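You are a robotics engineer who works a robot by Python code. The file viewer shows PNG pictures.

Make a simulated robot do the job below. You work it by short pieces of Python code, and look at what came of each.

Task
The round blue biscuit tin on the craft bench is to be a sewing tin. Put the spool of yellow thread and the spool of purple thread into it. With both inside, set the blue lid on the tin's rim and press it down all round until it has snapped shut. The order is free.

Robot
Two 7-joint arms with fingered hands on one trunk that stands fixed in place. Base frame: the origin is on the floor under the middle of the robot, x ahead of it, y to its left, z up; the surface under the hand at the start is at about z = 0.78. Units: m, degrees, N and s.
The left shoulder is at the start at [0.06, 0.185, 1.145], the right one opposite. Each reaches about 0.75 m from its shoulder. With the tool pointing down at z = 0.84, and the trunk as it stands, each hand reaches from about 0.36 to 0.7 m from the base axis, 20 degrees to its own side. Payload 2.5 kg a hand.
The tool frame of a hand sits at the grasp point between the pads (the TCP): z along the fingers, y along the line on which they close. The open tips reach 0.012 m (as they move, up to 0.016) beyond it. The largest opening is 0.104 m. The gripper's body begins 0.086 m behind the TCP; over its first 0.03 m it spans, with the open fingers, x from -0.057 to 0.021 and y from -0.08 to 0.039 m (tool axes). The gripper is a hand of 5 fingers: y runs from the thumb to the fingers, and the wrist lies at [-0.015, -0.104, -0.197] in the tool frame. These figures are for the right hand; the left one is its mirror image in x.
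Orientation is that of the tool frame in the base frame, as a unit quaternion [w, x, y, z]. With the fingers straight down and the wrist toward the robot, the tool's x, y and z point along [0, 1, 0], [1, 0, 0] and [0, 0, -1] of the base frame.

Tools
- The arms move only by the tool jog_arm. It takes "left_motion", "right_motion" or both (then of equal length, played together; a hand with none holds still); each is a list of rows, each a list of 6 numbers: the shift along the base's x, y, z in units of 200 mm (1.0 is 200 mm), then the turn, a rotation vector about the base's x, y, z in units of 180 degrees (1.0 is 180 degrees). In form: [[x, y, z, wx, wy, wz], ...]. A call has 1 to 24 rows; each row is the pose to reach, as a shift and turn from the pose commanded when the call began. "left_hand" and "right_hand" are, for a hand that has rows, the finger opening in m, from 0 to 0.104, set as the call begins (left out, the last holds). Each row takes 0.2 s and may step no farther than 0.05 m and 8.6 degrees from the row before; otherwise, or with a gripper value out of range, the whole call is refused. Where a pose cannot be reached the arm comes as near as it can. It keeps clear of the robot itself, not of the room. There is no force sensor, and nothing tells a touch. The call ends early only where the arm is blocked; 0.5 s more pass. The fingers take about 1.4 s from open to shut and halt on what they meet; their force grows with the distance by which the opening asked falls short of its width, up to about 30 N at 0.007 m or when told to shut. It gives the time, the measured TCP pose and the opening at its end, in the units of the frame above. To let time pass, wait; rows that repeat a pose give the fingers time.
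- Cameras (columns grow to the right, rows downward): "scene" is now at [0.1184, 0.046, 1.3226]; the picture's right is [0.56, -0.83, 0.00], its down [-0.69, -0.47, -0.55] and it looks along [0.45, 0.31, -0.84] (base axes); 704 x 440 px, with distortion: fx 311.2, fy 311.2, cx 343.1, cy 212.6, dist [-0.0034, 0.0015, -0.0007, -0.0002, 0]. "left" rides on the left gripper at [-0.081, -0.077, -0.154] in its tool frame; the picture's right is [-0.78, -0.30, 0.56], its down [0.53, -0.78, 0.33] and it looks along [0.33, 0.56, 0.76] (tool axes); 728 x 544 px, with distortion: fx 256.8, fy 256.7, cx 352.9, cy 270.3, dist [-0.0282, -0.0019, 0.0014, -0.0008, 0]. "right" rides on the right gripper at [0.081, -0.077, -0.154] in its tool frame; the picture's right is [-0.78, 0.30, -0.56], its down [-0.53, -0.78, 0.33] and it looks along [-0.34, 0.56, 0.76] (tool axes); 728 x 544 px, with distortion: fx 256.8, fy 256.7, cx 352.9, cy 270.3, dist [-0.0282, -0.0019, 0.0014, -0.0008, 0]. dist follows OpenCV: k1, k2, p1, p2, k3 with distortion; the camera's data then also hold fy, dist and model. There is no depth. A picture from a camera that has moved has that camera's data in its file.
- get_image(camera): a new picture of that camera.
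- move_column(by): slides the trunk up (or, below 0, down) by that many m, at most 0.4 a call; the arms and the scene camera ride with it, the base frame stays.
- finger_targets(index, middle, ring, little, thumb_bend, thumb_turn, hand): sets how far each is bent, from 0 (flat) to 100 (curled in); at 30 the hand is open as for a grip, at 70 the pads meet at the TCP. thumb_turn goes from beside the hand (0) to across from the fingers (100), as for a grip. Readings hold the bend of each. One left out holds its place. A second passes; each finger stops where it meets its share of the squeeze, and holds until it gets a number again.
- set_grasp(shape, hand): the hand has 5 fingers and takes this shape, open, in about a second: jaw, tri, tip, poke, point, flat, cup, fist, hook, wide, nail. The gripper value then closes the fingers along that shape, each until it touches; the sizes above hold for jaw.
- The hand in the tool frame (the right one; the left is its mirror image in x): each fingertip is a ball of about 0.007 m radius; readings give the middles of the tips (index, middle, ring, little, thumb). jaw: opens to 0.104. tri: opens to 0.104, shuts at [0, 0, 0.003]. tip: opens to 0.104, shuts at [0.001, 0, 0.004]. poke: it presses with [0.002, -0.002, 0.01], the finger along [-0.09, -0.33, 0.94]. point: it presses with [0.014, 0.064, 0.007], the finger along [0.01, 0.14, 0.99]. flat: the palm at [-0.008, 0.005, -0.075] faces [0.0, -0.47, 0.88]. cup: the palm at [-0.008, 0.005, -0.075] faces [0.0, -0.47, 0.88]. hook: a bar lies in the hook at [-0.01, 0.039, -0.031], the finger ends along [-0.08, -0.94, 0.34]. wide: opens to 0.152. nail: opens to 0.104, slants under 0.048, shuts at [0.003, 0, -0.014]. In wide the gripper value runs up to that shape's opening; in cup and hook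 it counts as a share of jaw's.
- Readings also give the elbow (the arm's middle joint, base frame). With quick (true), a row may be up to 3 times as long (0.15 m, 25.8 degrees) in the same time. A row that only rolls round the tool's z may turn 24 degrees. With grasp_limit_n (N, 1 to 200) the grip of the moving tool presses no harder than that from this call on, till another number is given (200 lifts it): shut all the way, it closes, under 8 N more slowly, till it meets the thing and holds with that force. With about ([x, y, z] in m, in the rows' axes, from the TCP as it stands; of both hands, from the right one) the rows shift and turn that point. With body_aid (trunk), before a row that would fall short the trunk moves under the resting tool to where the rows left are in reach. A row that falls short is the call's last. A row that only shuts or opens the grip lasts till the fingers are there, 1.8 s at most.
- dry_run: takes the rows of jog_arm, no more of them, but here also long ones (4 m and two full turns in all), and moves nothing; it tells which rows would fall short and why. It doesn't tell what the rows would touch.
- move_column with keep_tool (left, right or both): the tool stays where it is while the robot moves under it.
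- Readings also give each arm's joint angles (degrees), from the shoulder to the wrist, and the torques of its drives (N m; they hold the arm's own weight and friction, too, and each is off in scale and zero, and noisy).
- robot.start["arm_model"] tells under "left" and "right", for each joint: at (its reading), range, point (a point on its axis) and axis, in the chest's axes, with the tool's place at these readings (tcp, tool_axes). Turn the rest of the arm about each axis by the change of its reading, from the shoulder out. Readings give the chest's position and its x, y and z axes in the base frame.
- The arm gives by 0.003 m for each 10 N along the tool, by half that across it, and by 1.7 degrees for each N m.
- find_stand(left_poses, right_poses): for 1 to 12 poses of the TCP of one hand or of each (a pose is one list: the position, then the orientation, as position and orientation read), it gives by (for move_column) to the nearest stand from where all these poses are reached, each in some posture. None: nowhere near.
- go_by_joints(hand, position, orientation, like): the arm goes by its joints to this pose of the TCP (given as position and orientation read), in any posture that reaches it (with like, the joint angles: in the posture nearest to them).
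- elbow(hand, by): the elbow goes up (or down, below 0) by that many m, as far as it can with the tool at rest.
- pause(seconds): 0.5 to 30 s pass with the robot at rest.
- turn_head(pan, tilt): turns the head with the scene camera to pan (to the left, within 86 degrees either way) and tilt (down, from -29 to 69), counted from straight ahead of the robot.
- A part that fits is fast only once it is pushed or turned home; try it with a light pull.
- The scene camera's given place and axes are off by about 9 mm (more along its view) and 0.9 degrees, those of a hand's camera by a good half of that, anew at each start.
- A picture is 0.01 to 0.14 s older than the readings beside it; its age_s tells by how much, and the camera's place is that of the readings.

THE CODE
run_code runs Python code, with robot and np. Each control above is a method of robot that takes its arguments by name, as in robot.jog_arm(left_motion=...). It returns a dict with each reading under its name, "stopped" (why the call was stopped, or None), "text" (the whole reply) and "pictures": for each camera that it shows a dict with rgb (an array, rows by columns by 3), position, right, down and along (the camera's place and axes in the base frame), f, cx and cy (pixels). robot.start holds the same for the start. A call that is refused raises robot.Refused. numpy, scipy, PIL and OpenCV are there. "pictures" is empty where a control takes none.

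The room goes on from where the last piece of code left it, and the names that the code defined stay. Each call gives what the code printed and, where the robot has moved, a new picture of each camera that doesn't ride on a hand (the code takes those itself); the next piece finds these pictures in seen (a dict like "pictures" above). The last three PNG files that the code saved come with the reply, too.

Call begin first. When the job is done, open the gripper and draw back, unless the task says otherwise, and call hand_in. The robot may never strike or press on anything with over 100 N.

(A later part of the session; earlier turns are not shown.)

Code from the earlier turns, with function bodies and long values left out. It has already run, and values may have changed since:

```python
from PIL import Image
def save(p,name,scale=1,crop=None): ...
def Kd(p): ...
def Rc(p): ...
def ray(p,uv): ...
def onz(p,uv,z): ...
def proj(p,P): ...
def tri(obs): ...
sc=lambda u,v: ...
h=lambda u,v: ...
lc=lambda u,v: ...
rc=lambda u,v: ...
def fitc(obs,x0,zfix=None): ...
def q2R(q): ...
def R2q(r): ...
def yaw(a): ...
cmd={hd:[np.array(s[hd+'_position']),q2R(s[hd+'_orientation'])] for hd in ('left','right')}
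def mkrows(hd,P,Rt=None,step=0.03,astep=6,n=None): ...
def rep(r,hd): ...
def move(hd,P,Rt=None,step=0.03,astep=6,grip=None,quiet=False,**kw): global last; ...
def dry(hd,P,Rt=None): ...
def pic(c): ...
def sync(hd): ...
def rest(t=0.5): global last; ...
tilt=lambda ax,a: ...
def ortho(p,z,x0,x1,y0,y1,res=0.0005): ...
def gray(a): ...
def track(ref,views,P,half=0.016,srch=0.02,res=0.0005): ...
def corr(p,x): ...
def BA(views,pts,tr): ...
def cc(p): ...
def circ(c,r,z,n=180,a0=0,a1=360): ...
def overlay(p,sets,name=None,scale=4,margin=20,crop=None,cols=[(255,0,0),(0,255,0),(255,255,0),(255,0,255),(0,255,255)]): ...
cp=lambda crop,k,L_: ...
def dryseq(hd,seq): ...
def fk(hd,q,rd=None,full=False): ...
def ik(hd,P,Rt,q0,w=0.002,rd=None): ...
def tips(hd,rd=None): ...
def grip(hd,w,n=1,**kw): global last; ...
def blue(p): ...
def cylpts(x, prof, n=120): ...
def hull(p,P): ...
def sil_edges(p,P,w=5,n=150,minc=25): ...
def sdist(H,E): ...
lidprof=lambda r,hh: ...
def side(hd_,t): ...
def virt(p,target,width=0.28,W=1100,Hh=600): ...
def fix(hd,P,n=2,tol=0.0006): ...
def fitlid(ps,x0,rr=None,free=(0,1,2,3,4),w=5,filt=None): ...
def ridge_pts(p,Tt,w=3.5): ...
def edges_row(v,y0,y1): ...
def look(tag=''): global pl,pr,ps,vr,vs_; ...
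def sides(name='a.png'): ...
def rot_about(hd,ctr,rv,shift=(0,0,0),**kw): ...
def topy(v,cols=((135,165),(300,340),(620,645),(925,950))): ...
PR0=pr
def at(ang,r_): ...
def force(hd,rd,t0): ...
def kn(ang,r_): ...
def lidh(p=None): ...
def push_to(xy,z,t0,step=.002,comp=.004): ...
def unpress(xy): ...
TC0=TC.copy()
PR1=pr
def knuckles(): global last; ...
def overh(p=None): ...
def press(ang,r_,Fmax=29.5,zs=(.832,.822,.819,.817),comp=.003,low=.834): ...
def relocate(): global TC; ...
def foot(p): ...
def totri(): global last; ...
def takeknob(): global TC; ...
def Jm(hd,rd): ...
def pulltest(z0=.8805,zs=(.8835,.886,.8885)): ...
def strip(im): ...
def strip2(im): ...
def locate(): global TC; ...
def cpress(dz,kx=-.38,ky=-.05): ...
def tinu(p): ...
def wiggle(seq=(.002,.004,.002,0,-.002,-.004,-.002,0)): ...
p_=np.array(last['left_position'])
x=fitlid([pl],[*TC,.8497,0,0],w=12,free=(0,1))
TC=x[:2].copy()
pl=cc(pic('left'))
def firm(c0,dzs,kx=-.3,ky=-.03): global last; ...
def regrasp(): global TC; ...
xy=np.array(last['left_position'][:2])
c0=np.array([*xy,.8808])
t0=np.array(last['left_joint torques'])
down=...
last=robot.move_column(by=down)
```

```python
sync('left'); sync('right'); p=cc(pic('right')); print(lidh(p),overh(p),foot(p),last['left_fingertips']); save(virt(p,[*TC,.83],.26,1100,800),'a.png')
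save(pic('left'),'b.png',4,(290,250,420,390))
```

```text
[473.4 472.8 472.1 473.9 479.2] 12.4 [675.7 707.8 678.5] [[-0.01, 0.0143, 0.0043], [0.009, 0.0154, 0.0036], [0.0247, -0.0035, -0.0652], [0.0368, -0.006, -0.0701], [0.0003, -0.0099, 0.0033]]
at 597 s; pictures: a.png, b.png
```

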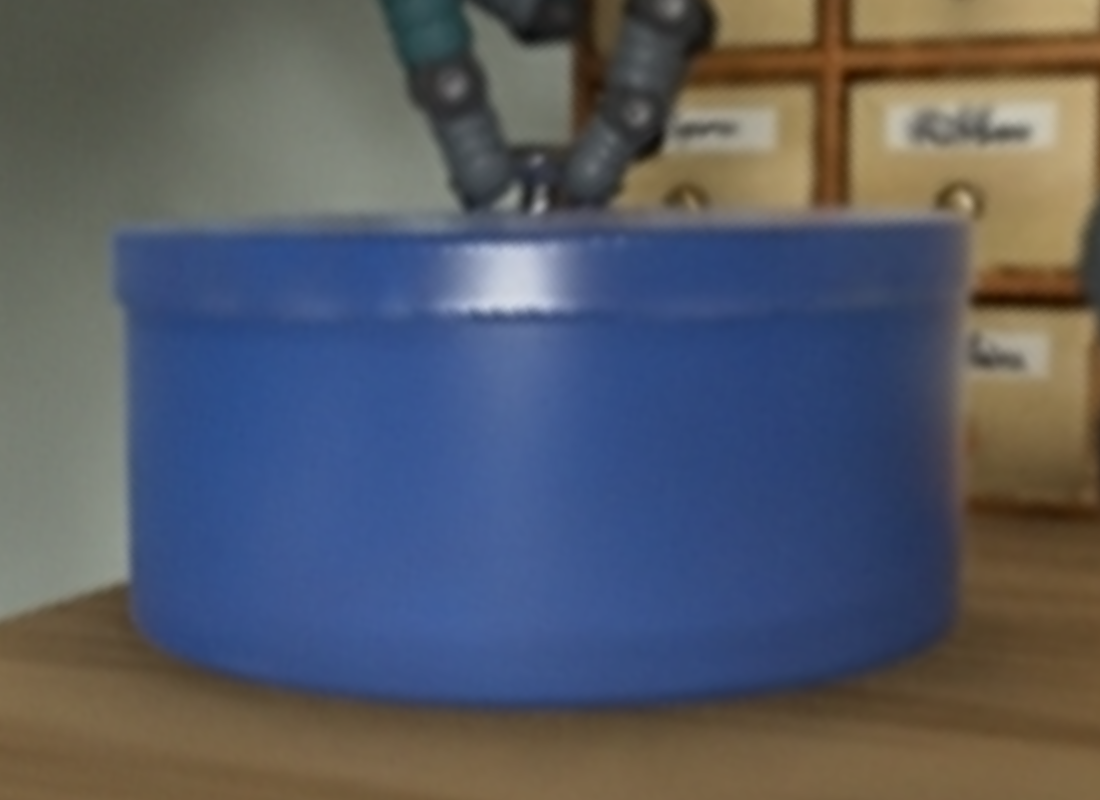

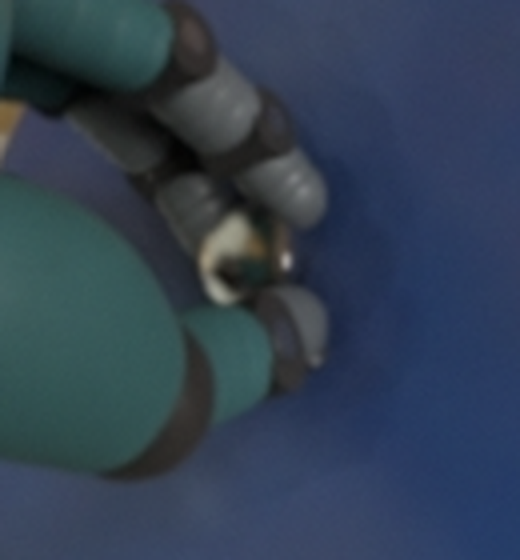

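```python
def lidh2(p):
    v=virt(p,[*TC,.83],.26,1100,800); A=v['rgb'].astype(float); o=[]
    for a,b in ((150,190),(250,330),(380,420),(660,720),(880,930)):
        c=A[:,a:b].mean(1); bl=c[:,2]-(c[:,0]+c[:,1])/2; hi=bl[275:295].mean(); lo=bl[120:150].mean(); mid=(hi+lo)/2
        k=280
        while bl[k]>mid and k>100: k-=1
        o.append(k+(mid-bl[k])/(bl[k+1]-bl[k]))
    return np.round(foot(p)[1]-np.array(o),1)
t0=np.array(last['left_joint torques']); ims=[virt(p,[*TC,.83],.28,900,640)['rgb']]
for i in range(4):
    move('left',cmd['left'][0]+[0,0,.002],step=.001,quiet=True); rest(); p=cc(pic('right')); hh=lidh2(p); print(last['left_position'],force('left',last,t0),hh-465,foot(p),last['left_fingertips'][4])
    if np.median(hh-465)>42: break
ims.append(virt(p,[*TC,.83],.28,900,640)['rgb']); Image.fromarray(np.hstack(ims)).save('a.png')
```

```text
[0.4845, 0.4058, 0.8872] [-3.2 -1.4  0.2] [21.1 21.8 21.7 22.2 27.5] [674.2 706.7 677.7] [0.0003, -0.0099, 0.0033]
[0.4849, 0.4064, 0.8904] [-2.7 -0.3  1. ] [33.2 37.  39.4 42.9 44.4] [673.9 706.5 677.5] [0.001, -0.0096, 0.0031]
[0.4829, 0.407, 0.8916] [-3.5 -1.1  1.1] [40.2 43.7 45.9 48.1 48.2] [674.2 706.7 677.5] [0.001, -0.0096, 0.0031]
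at 601 s; pictures: scene, a.png
```

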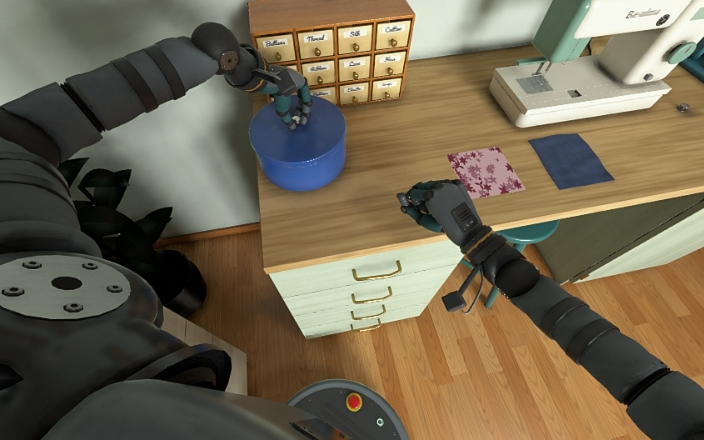

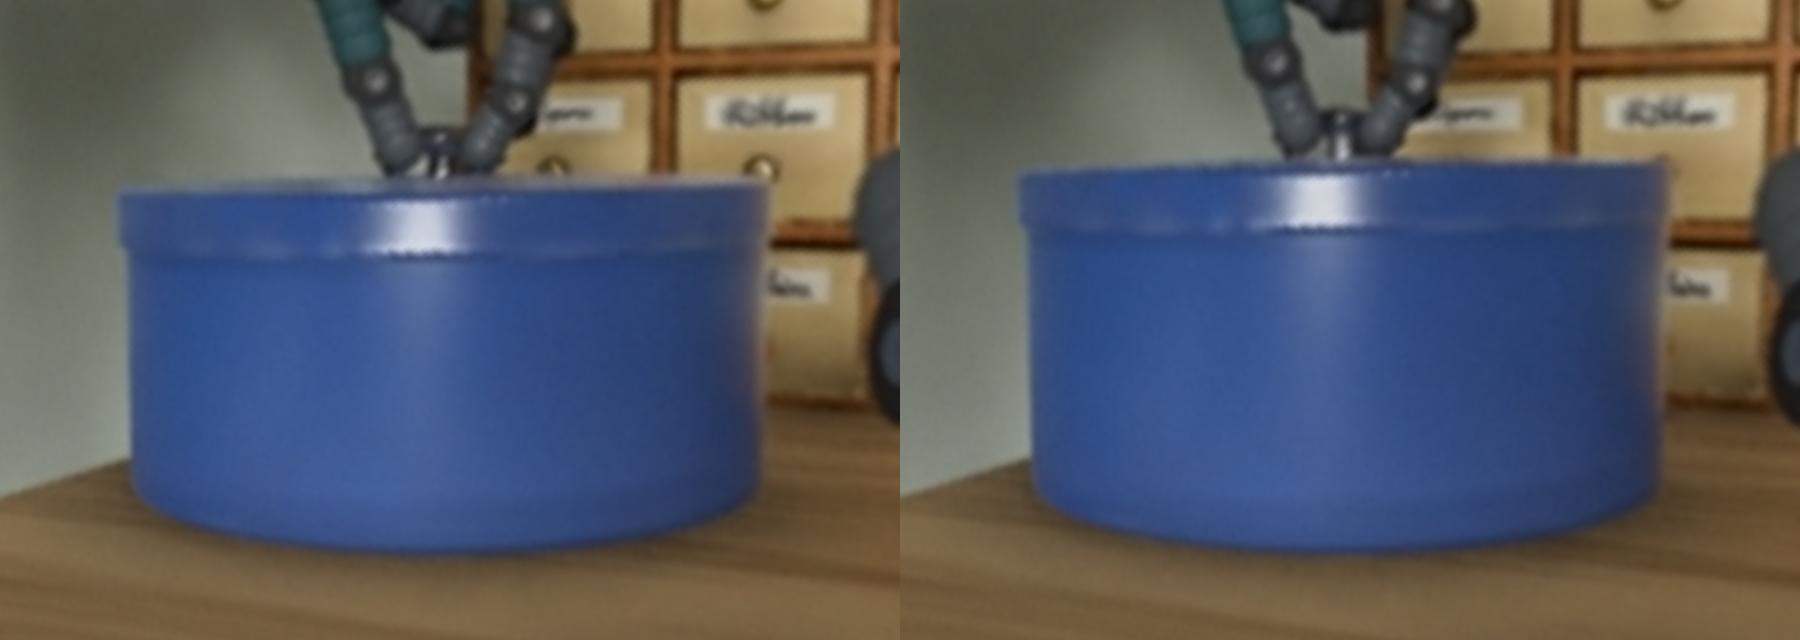

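```python
move('left',[*cmd['left'][0][:2],.8808],step=.0015,quiet=True); rest(); print(lidh(),overh())
regrasp()
# bring the tin back a little and centre the lid
move('left',[.4815,.4,.8808],step=.001,quiet=True); rest(); locate(); print(lidh(),overh(),last['left_position'],last['left_fingertips'])
PRs=cc(pic('right')); PLs=cc(pic('left')); PSs=cc(pic('scene')); XS=fitlid([PLs],[*TC,.8497,0,0],w=5); S_rd=dict(last)
save(PLs,'b.png',4,(290,250,420,390))
```

```text
[461.4 461.1 461.3 463.2 468.1] 11.8
left t 605.2 pos [0.4839, 0.4058, 0.8819] err mm [-0.6  0.1  1.1] deg [0.1 0.1 0.2] gap 0.0397 stop None
lid [0.4891 0.4057 0.8497] tilt deg [0. 0.] [111] [0.2756 0.8345]
lid [0.4891 0.4057 0.8497] tilt deg [0. 0.] [112] [0.2296 0.8073]
lid [0.4891 0.4058 0.8497] tilt deg [0. 0.] [112] [0.2273 0.7693]
left t 609.7 pos [0.4912, 0.4059, 0.8813] err mm [-0.2 -0.7  0.1] deg [-0.3  0.2  0.2] gap 0.04 stop None
left t 612.1 pos [0.4894, 0.4068, 0.8808] err mm [-2.   0.2 -0.4] deg [-0.3  0.3  0.2] gap 0.011 stop None
left t 614.1 pos [0.4912, 0.4071, 0.882] err mm [-0.2  0.5  0.8] deg [-0.3  0.2  0.2] gap 0.0109 stop None
moved [ 0.0239 -0.0082] [470.1 466.2 463.  462.6 467.8] 9.2 [[-0.0077, 0.0113, 0.0042], [0.0102, 0.0104, 0.0033], [0.025, -0.0041, -0.0655], [0.0364, -0.0059, -0.0712], [0.0002, -0.0153, 0.0018]]
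lid [0.481  0.3981 0.8497] tilt deg [0. 0.] [118] [0.2192 0.5643]
lid [0.481  0.3981 0.8497] tilt deg [0. 0.] [117] [0.215  0.5493]
TC [0.481  0.3984] moved [ 0.015  -0.0159]
[468.7 464.6 463.1 463.1 468.3] 15.4 [0.4811, 0.3991, 0.8813] [[-0.0099, 0.012, 0.004], [0.0102, 0.0104, 0.0033], [0.025, -0.0041, -0.0655], [0.0364, -0.0059, -0.0712], [0.0007, -0.0134, 0.0034]]
lid [0.481  0.3981 0.8492] tilt deg [ 0.7452 -0.9083] [114] [0.1037 0.4439]
at 617 s; pictures: scene, b.png
```

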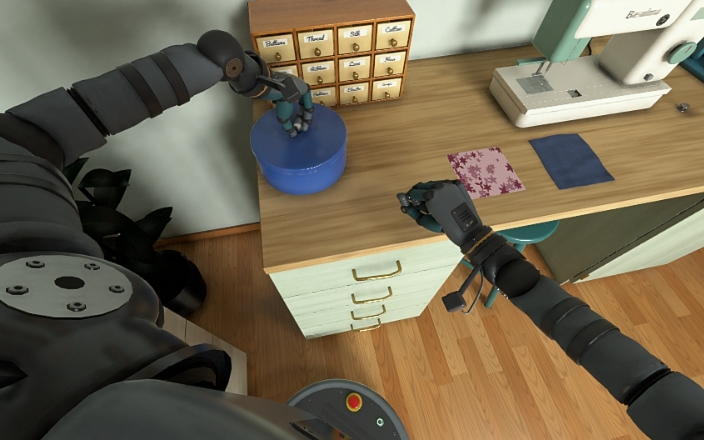

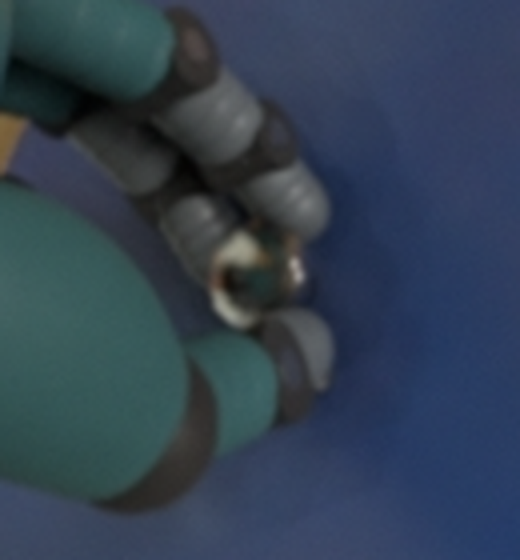

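```python
TCf=np.array([.4817,.3986]); TC=TCf+[0,.0003]
move('left',cmd['left'][0]+[.0007,.0005,.02],step=.002,quiet=True); move('left',cmd['left'][0]+[0,0,.055],step=.008,quiet=True); rest(); rep(last,'left')
pl=cc(pic('left')); x=fitlid([pl],[*TCf,.925,0,0],w=10)
save(virt(cc(pic('right')),[*TC,.87],.26,1100,900),'a.png'); save(virt(cc(pic('scene')),[*TC,.85],.28,900,900),'b.png')
```

```text
left t 622.4 pos [0.4804, 0.4005, 0.9557] err mm [-1.8  0.  -0.1] deg [-0.4  0.2  0.2] gap 0.0107 stop None
lid [0.4811 0.4013 0.9239] tilt deg [ 2.2683 -1.0988] [105] [0.1122 0.264 ]
at 622 s; pictures: scene, a.png, b.png
```

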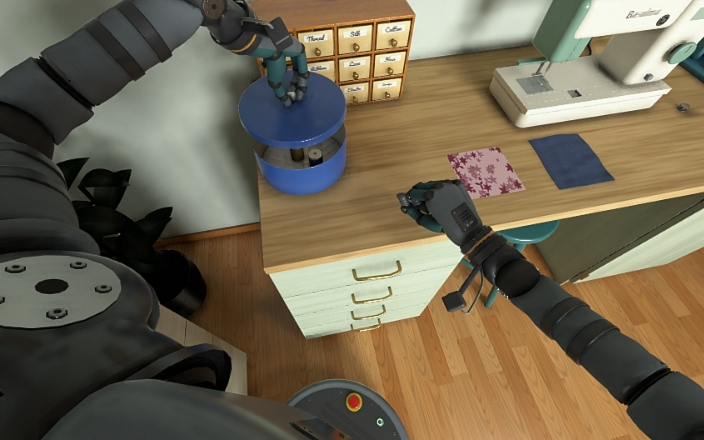

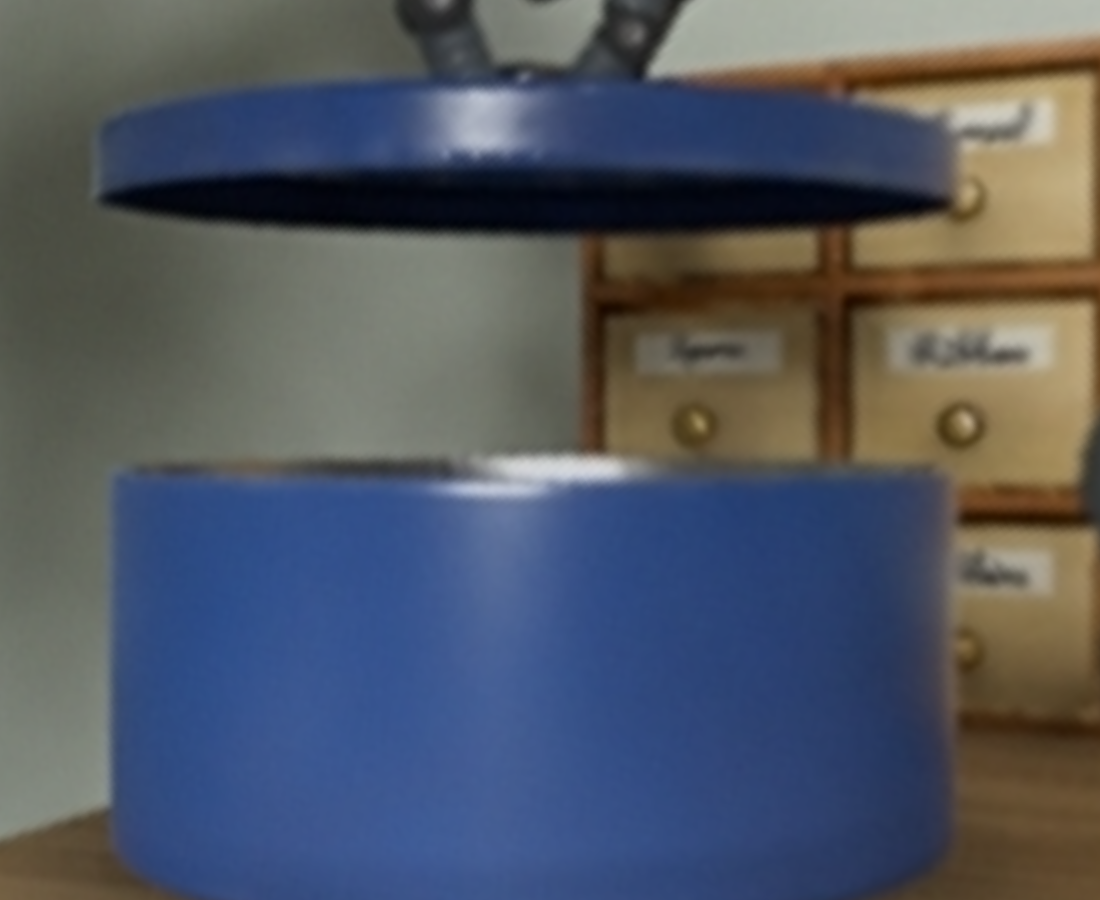

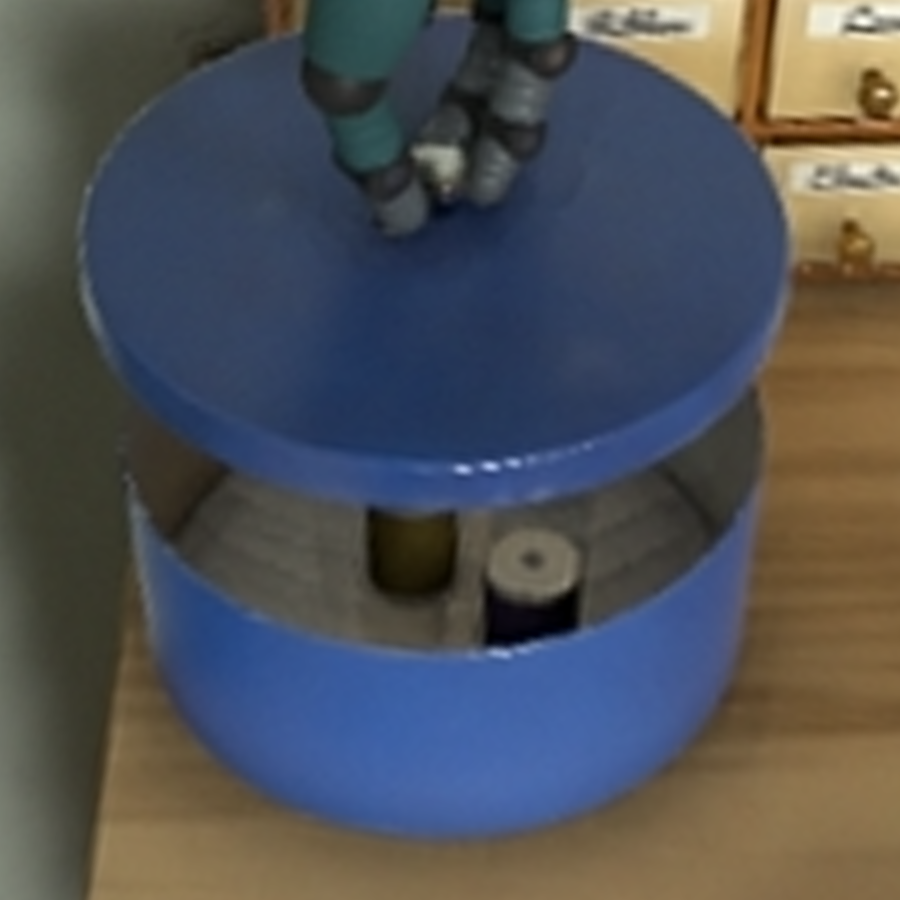

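```python
for z in (.885,.871,.869):
    tl=np.degrees(x[3:5]); rot_about('left',x[:3],[.2-tl[0],-.8-tl[1],0],[TCf[0]-x[0],TCf[1]-x[1],z-x[2]],step=.005,astep=1,quiet=True); rest()
    pl=cc(pic('left')); x=fitlid([pl],[*TCf,z,0,-.014],w=6)
look(); sides(); print(edges_row(vr,165,190),edges_row(vr,265,290))
```

```text
lid [0.4812 0.3967 0.8869] tilt deg [-0.8001 -0.8338] [117] [0.1281 0.4663]
lid [0.4831 0.3983 0.8688] tilt deg [-0.5331 -2.0261] [76] [0.2418 0.4715]
lid [0.482  0.3985 0.8697] tilt deg [0.206  0.2878] [106] [0.107 0.407]
([np.int64(107), np.int64(963)], np.float64(535.0), np.int64(856)) ([np.int64(112), np.int64(957)], np.float64(534.5), np.int64(845))
at 628 s; pictures: scene, b.png, c.png, a.png
```

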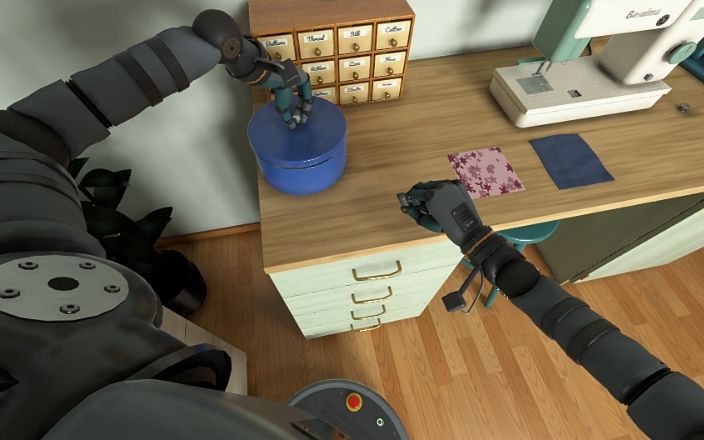

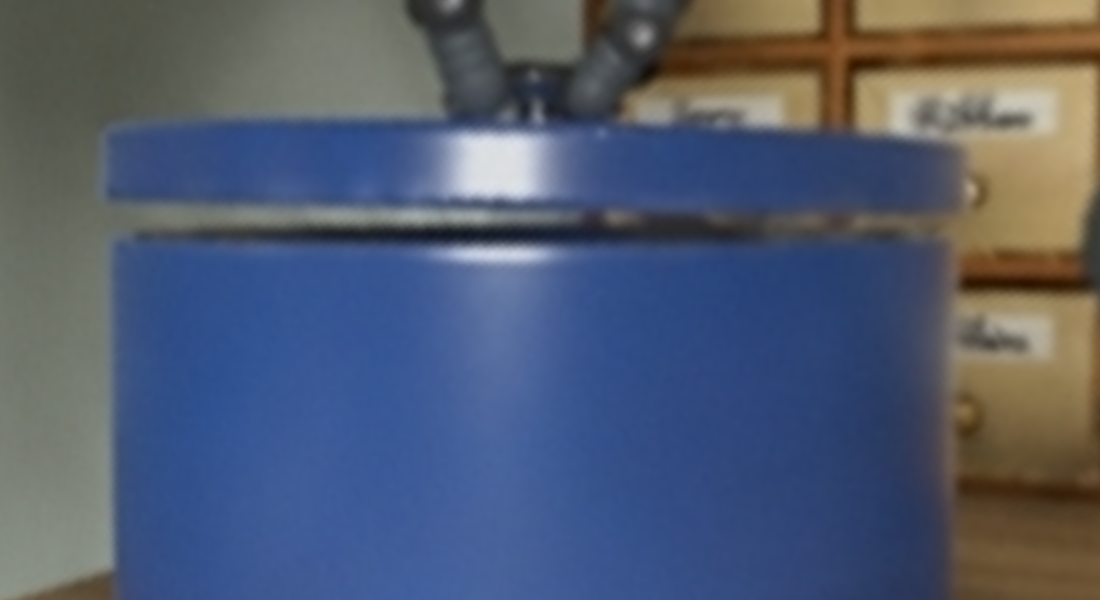

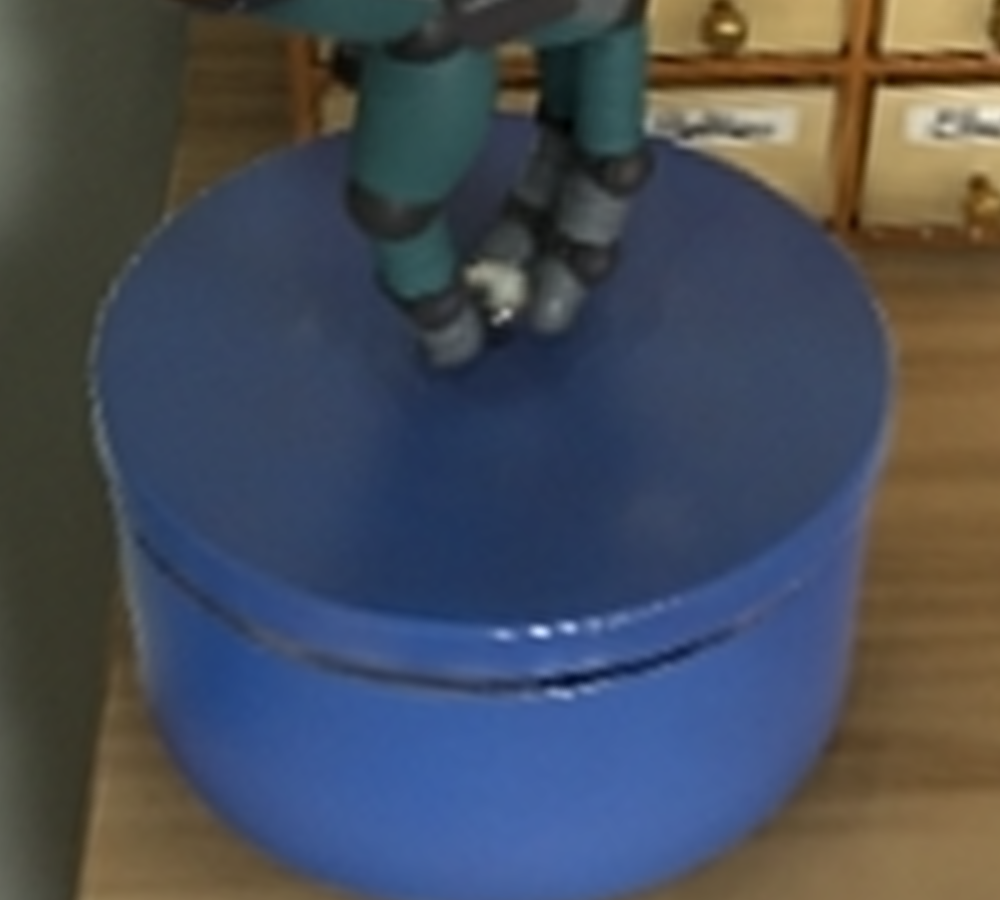

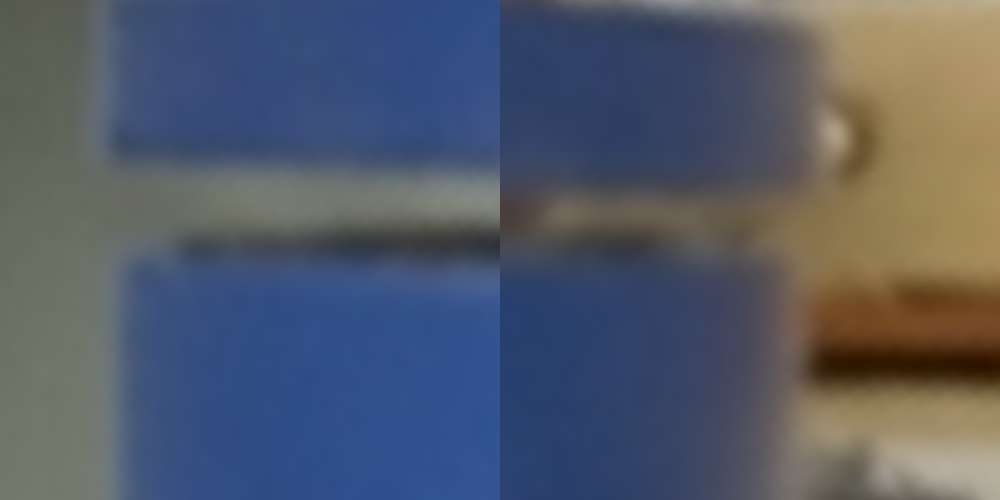

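```python
rot_about('left',x[:3],-1.0*np.array([.34,.94,0]),[0,0,-.003],step=.002,quiet=True); rest()
pl=cc(pic('left')); x=fitlid([pl],[*TCf,.867,0,-.014],w=6); ims=[virt(cc(pic('right')),[*TC,.86],.24,1000,260)['rgb']]
rot_about('left',x[:3],[0,0,0],[(TCf[0]-x[0])*.6,(TCf[1]-x[1])*.6,0],quiet=True); rest(); t0=np.array(last['left_joint torques'])
for dz in (.006,.005,.005,.003):
    move('left',cmd['left'][0]+[0,0,-dz],step=.002,quiet=True); rest(); p=cc(pic('right')); print(cmd['left'][0][2],last['left_position'],force('left',last,t0),lidh2(p)-465); ims.append(virt(p,[*TC,.86],.24,1000,260)['rgb'])
Image.fromarray(np.vstack(ims)).save('a.png'); print(overh())
```

```text
lid [0.4799 0.4    0.8665] tilt deg [ 0.1584 -0.3034] [106] [0.1163 0.3623]
0.892217216051115 [0.4824, 0.3994, 0.8941] [-2.3  0.4  0.7] [69.2 70.7 70.9 63.7 58. ]
0.887217216051115 [0.4818, 0.4, 0.8889] [-2.2  0.5  0.8] [49.4 48.2 46.1 35.5 28. ]
0.882217216051115 [0.4828, 0.3998, 0.8837] [-3.2  0.3  0.9] [22.8 18.  13.6  3.8  2.8]
0.879217216051115 [0.4816, 0.4006, 0.8814] [-1.3 -0.   3.4] [10.2  8.1  5.9  1.4  2.7]
10.8
at 635 s; pictures: scene, a.png
```

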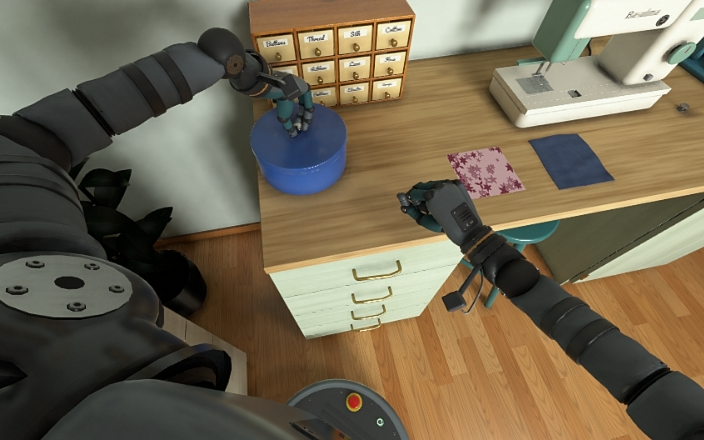

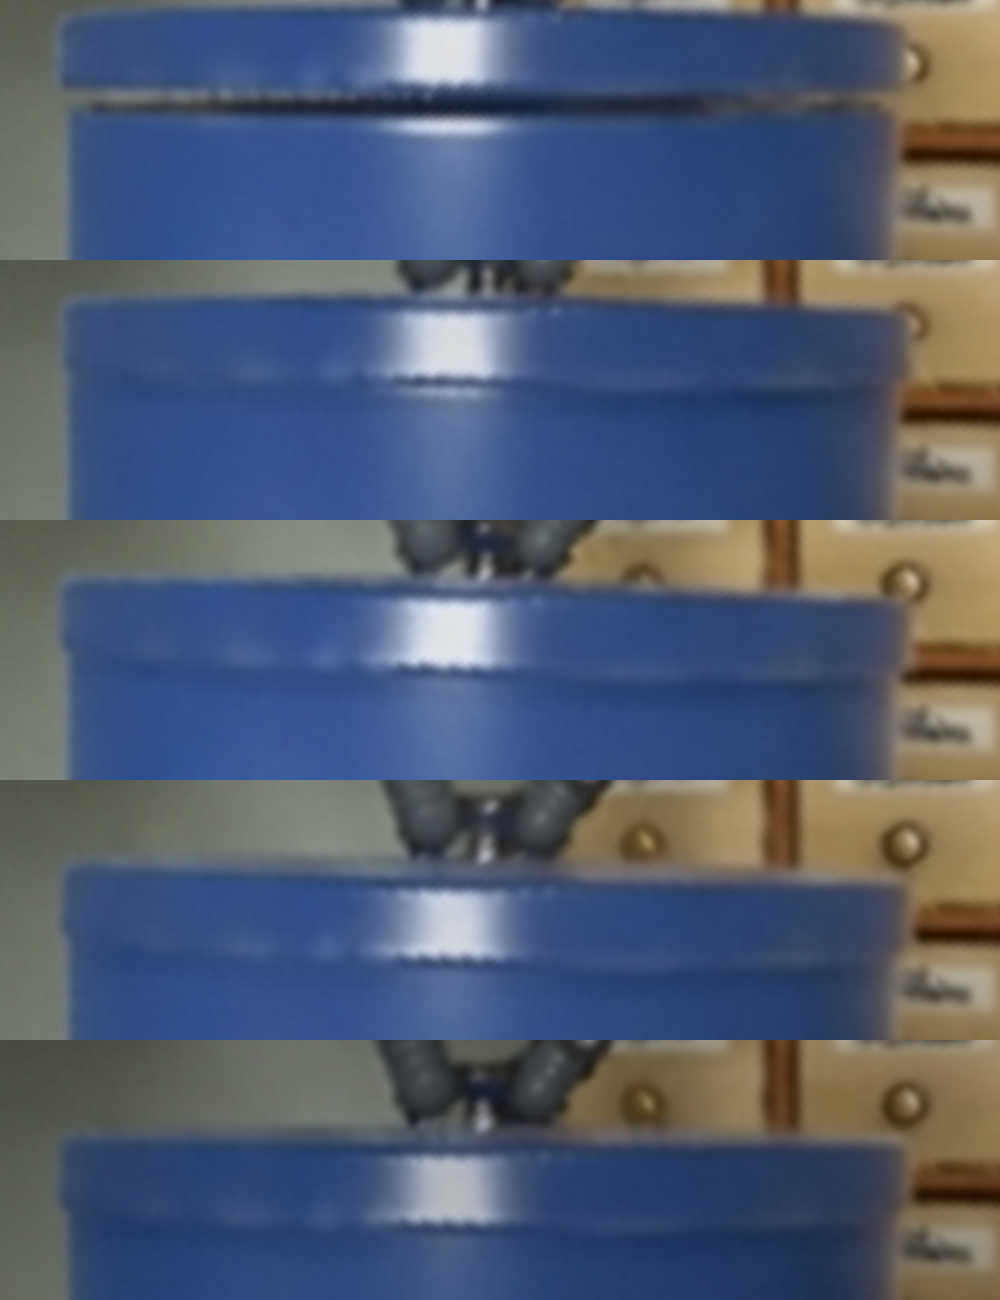

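```python
xy=np.array(last['left_position'][:2]); c0=np.array([*xy,.8808])
try:
    for dz in (.006,.012,.017,.022): F=cpress(dz,kx=-.3,ky=-.03)
    rest(1.5)
    move('left',c0+[-.002,0,-.008],step=.03,quiet=True); move('left',c0+[0,0,-.0005],step=.004,quiet=True)
except RuntimeError as e: print('stopped')
rest(); grip('left',0.04); rest(); print(lidh(),overh())
move('left',[*xy,.93],yaw(0),step=.012,quiet=True); rest(); locate(); print(lidh(),overh())
grip('left',0.0,grasp_limit_n=15); rest(2.0); print(last['left_fingertips'],last['left_bend'])
save(virt(cc(pic('right')),[*TC,.88],.26,1100,800),'a.png')
```

```text
0.006 [-1.2 -0.4  1.3] F [-2.5  0.1 11.3] per joint [ 8.9 14.2 10.2 10.7] [469.5 468.2 467.4 468.6 471.3] 11.4 [0.0087, 0.0086, 0.0033] [-0.0007, -0.014, 0.0024]
0.012 [-1.  -0.3  0.5] F [-3.7  1.2 20.4] per joint [17.  27.1 19.  18.1] [469.7 468.1 467.1 469.1 470.9] 11.9 [0.0087, 0.0086, 0.0033] [-0.0008, -0.0139, 0.0026]
0.017 [-1.4 -0.3  0.5] F [-0.9  1.9 26.3] per joint [24.9 32.4 26.5 26.6] [469.4 467.8 466.5 468.9 470.4] 11.9 [0.0087, 0.0086, 0.0033] [-0.0001, -0.0134, 0.0026]
0.022 [-1.8 -0.7  0.6] F [-1.   2.  32.7] per joint [31.4 38.9 33.  31.8] [469.6 468.1 466.3 469.2 470.6] 12.1 [0.0091, 0.01, 0.003] [-0.0001, -0.0134, 0.0026]
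left t 644.6 pos [0.4816, 0.401, 0.8817] err mm [0.  0.4 1.4] deg [-0.3  0.2 -0. ] gap 0.041 stop None
[470.7 469.  468.  468.9 471.9] 10.9
lid [0.4803 0.3988 0.8497] tilt deg [0. 0.] [122] [0.1757 0.5497]
lid [0.4803 0.3988 0.8497] tilt deg [0. 0.] [122] [0.1756 0.5472]
TC [0.4803 0.3991] moved [ 0.0143 -0.0152]
[470.5 468.7 468.1 470.3 471.3] 10.5
left t 649.2 pos [0.4809, 0.4017, 0.9308] err mm [-0.7  1.1  0.8] deg [0.1 0.4 0.2] gap 0.0 stop None
[[-0.0084, 0.0042, 0.0039], [0.0096, 0.0049, 0.003], [0.0247, -0.0045, -0.0651], [0.0372, -0.0048, -0.0701], [-0.0005, -0.0015, 0.0019]] [70.0, 71.0, 100.0, 100.0, 70.0, 100.0]
at 651 s; pictures: scene, a.png
```

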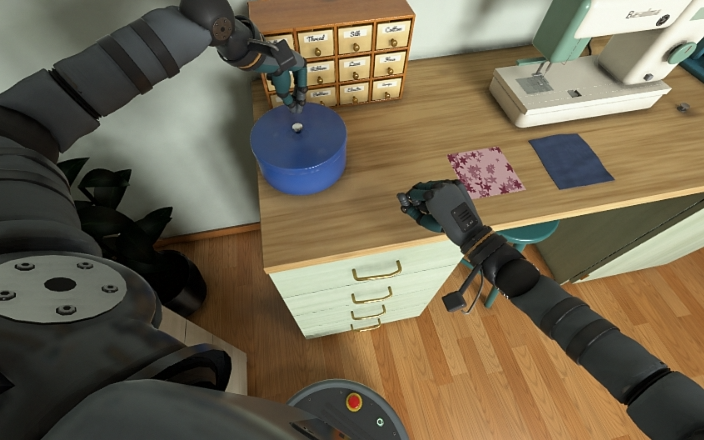

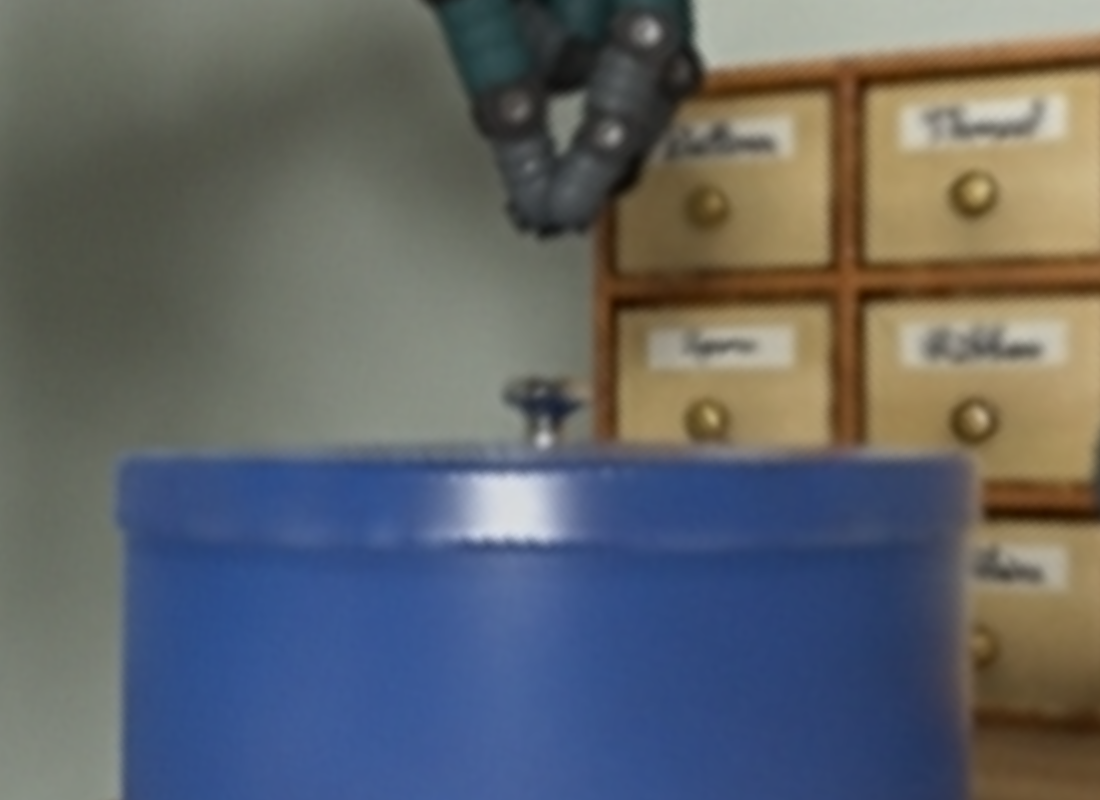

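```python
def meas(p,c):
    v=virt(p,[*c,.83],.26,1100,800); A=v['rgb'].astype(float); BL=A[...,2]-(A[...,0]+A[...,1])/2
    def cross(b,k0,dirn,lo,hi):
        mid=(lo+hi)/2; k=k0
        while b[k]>mid: k+=dirn
        return k-dirn*(mid-b[k])/(b[k-dirn]-b[k])
    b=BL[540:590].mean(0); l=cross(b,170,-1,b[60:80].mean(),b[150:170].mean()); r_=cross(b,900,1,b[985:1005].mean(),b[890:910].mean())
    cx=int((l+r_)/2); b=BL[:,cx-100:cx+100].mean(1); ft=cross(b,640,1,b[760:790].mean(),b[600:640].mean())
    o=[]
    for a in (-370,-250,250,370):
        b=BL[:,cx+a-25:cx+a+25].mean(1); o.append(ft-cross(b,285,-1,b[195:215].mean(),b[275:295].mean()))
    return round(r_-l,1),np.round(np.array(o)/(r_-l)*193,2)
print(meas(PR0,TC0)); print(meas(PR1,[.483,.3978])); print(meas(PRs,TC))
for i in range(2): rest(); print(meas(cc(pic('right')),TC))
```

```text
(np.float64(831.4), array([109.13, 108.94, 109.39, 109.84]))
(np.float64(829.0), array([109.28, 108.98, 109.02, 109.71]))
(np.float64(828.1), array([110.13, 109.36, 109.57, 110.06]))
(np.float64(829.9), array([110.13, 109.85, 109.99, 110.28]))
(np.float64(830.1), array([110.13, 109.89, 110.03, 110.28]))
at 652 s; pictures: scene
```

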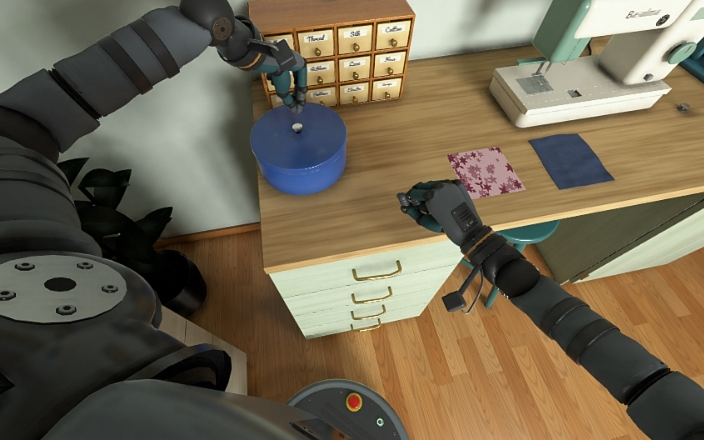

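```python
for q in (PR0,PR1,PRs,cc(pic('right'))): print(q['position'])
def tpress(ang,r_,dzs=(.008,.016,.022),kx=-.3,ky=-.03,zc=.8795,verbose=True):
    xy=TC+[.0008,0]+r_*np.array([np.cos(np.radians(ang)),np.sin(np.radians(ang))])-[.002,0]
    move('left',[*xy,.902],step=.02,quiet=True); move('left',[*xy,.884],step=.006,quiet=True); rest(); t0=np.array(last['left_joint torques'])
    try:
        for dz in dzs:
            move('left',[xy[0]+kx*dz,xy[1]+ky*dz,zc-dz],step=.007,quiet=True); rest(); F=force('left',last,t0); p=cc(pic('right'))
            if verbose or dz==dzs[-1]: print(ang,dz,np.round((np.array(last['left_position'])-[*xy,zc])*1000,1),'F',F,lidh(p),overh(p),[last['left_fingertips'][i][2] for i in (0,1,4)])
            if last['left_position'][2]<zc-.006: print('low'); break
        rest(0.5); im=virt(p,[*TC,.83],.28,500,370)['rgb']
        move('left',[xy[0]-.002,xy[1],zc-.007],step=.03,quiet=True)
    except RuntimeError: im=np.zeros((370,500,3),np.uint8)
    move('left',[*xy,.884],yaw(0),step=.005,quiet=True); move('left',[*xy,.902],step=.012,quiet=True); return im
ims=[tpress(-45,.078)]; Image.fromarray(ims[0]).resize((1000,740)).save('a.png'); rest(); print(lidh(),overh())
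```

```text
[0.3258 0.0279 0.8766]
[0.3386 0.0123 0.8766]
[0.3371 0.0133 0.8754]
[0.3388 0.0122 0.8751]
-45 0.008 [-2.2  0.8 -0.8] F [-4.6 -0.8 10.5] [470.5 469.2 468.2 469.6 466.6] 11.0 [0.0039, 0.0028, 0.0019]
-45 0.016 [-2.5  0.7 -0.9] F [-4.7  0.4 22.6] [469.7 467.8 467.2 469.2 464. ] 11.9 [0.0039, 0.0028, 0.0014]
-45 0.022 [-2.4 -0.7 -1.4] F [-4.   1.6 30. ] [469.9 468.5 466.9 469.4 465.7] 11.7 [0.0039, 0.0029, 0.0014]
[468.8 468.1 467.3 469.  471.5] 10.9
at 665 s; pictures: scene, a.png
```

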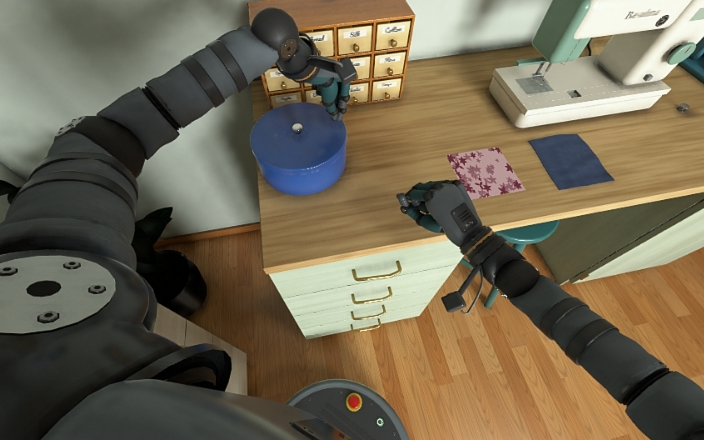

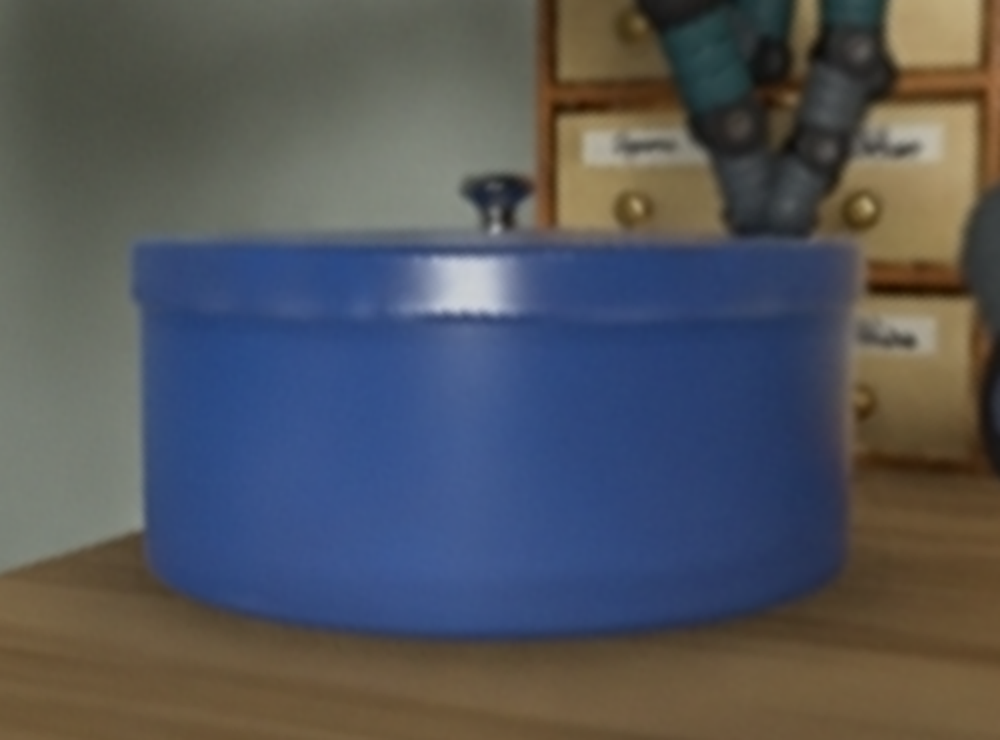

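```python
for a in (0,45,90): ims.append(tpress(a,.078,verbose=False))
move('left',[*TC,.93],quiet=True); rest(); locate(); print(lidh(),overh(),meas(cc(pic('right')),TC))
for a in (135,180,225,270): ims.append(tpress(a,.074 if a==135 else .078,verbose=False))
move('left',[*TC,.93],quiet=True); rest(); locate(); print(lidh(),overh(),meas(cc(pic('right')),TC))
Image.fromarray(np.vstack([np.hstack(ims[:4]),np.hstack(ims[4:])])).save('a.png')
```

```text
0 0.022 [-3.  -0.5  0.3] F [-0.9  1.8 27. ] [470.8 469.4 468.6 470.6 469.7] 11.8 [0.0044, 0.0032, 0.0019]
45 0.022 [-1.8  0.4 -1.1] F [ 0.7  2.3 29.2] [470.9 469.4 468.5 468.1 470.8] 11.5 [0.0038, 0.0029, 0.0019]
90 0.022 [-1.8 -0.8 -0.1] F [ 1.2 -0.5 28.4] [471.3 470.1 469.4 471.5 471.6] 11.0 [0.0045, 0.003, 0.0014]
lid [0.4809 0.3979 0.8497] tilt deg [0. 0.] [128] [0.2118 0.65  ]
lid [0.4809 0.3979 0.8497] tilt deg [0. 0.] [128] [0.2126 0.6278]
TC [0.4809 0.3982] moved [ 0.0149 -0.0161]
[469.5 467.6 467.  469.7 470.9] 10.4 (np.float64(828.5), array([110.01, 109.62, 110.  , 110.42]))
135 0.022 [-0.2  0.6 -0.8] F [ 0.9  0.4 28.5] [468.  468.2 467.1 468.8 470.5] 11.6 [0.0032, 0.003, 0.0012]
180 0.022 [-1.1 -1.1 -1.8] F [ 2.5  0.1 30.4] [467.3 466.5 468.  470.2 470.7] 11.8 [0.0027, 0.003, 0.0013]
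225 0.022 [-1.1 -1.2 -0.8] F [ 1.5  1.2 31.2] [469.  465.8 464.2 469.4 470.7] 12.2 [0.0027, 0.003, 0.0018]
270 0.022 [-0.9  1.6 -2.3] F [ 0.3  1.9 30.2] [468.9 467.9 466.2 464.5 470.6] 11.7 [0.0025, 0.0022, 0.0027]
lid [0.4817 0.3981 0.8497] tilt deg [0. 0.] [122] [0.1802 0.6236]
lid [0.4817 0.3981 0.8497] tilt deg [0. 0.] [121] [0.1807 0.5906]
TC [0.4817 0.3984] moved [ 0.0157 -0.0159]
[471.5 469.7 469.4 471.5 472.3] 10.7 (np.float64(831.4), array([110.09, 109.81, 109.97, 110.36]))
at 737 s; pictures: scene, a.png
```

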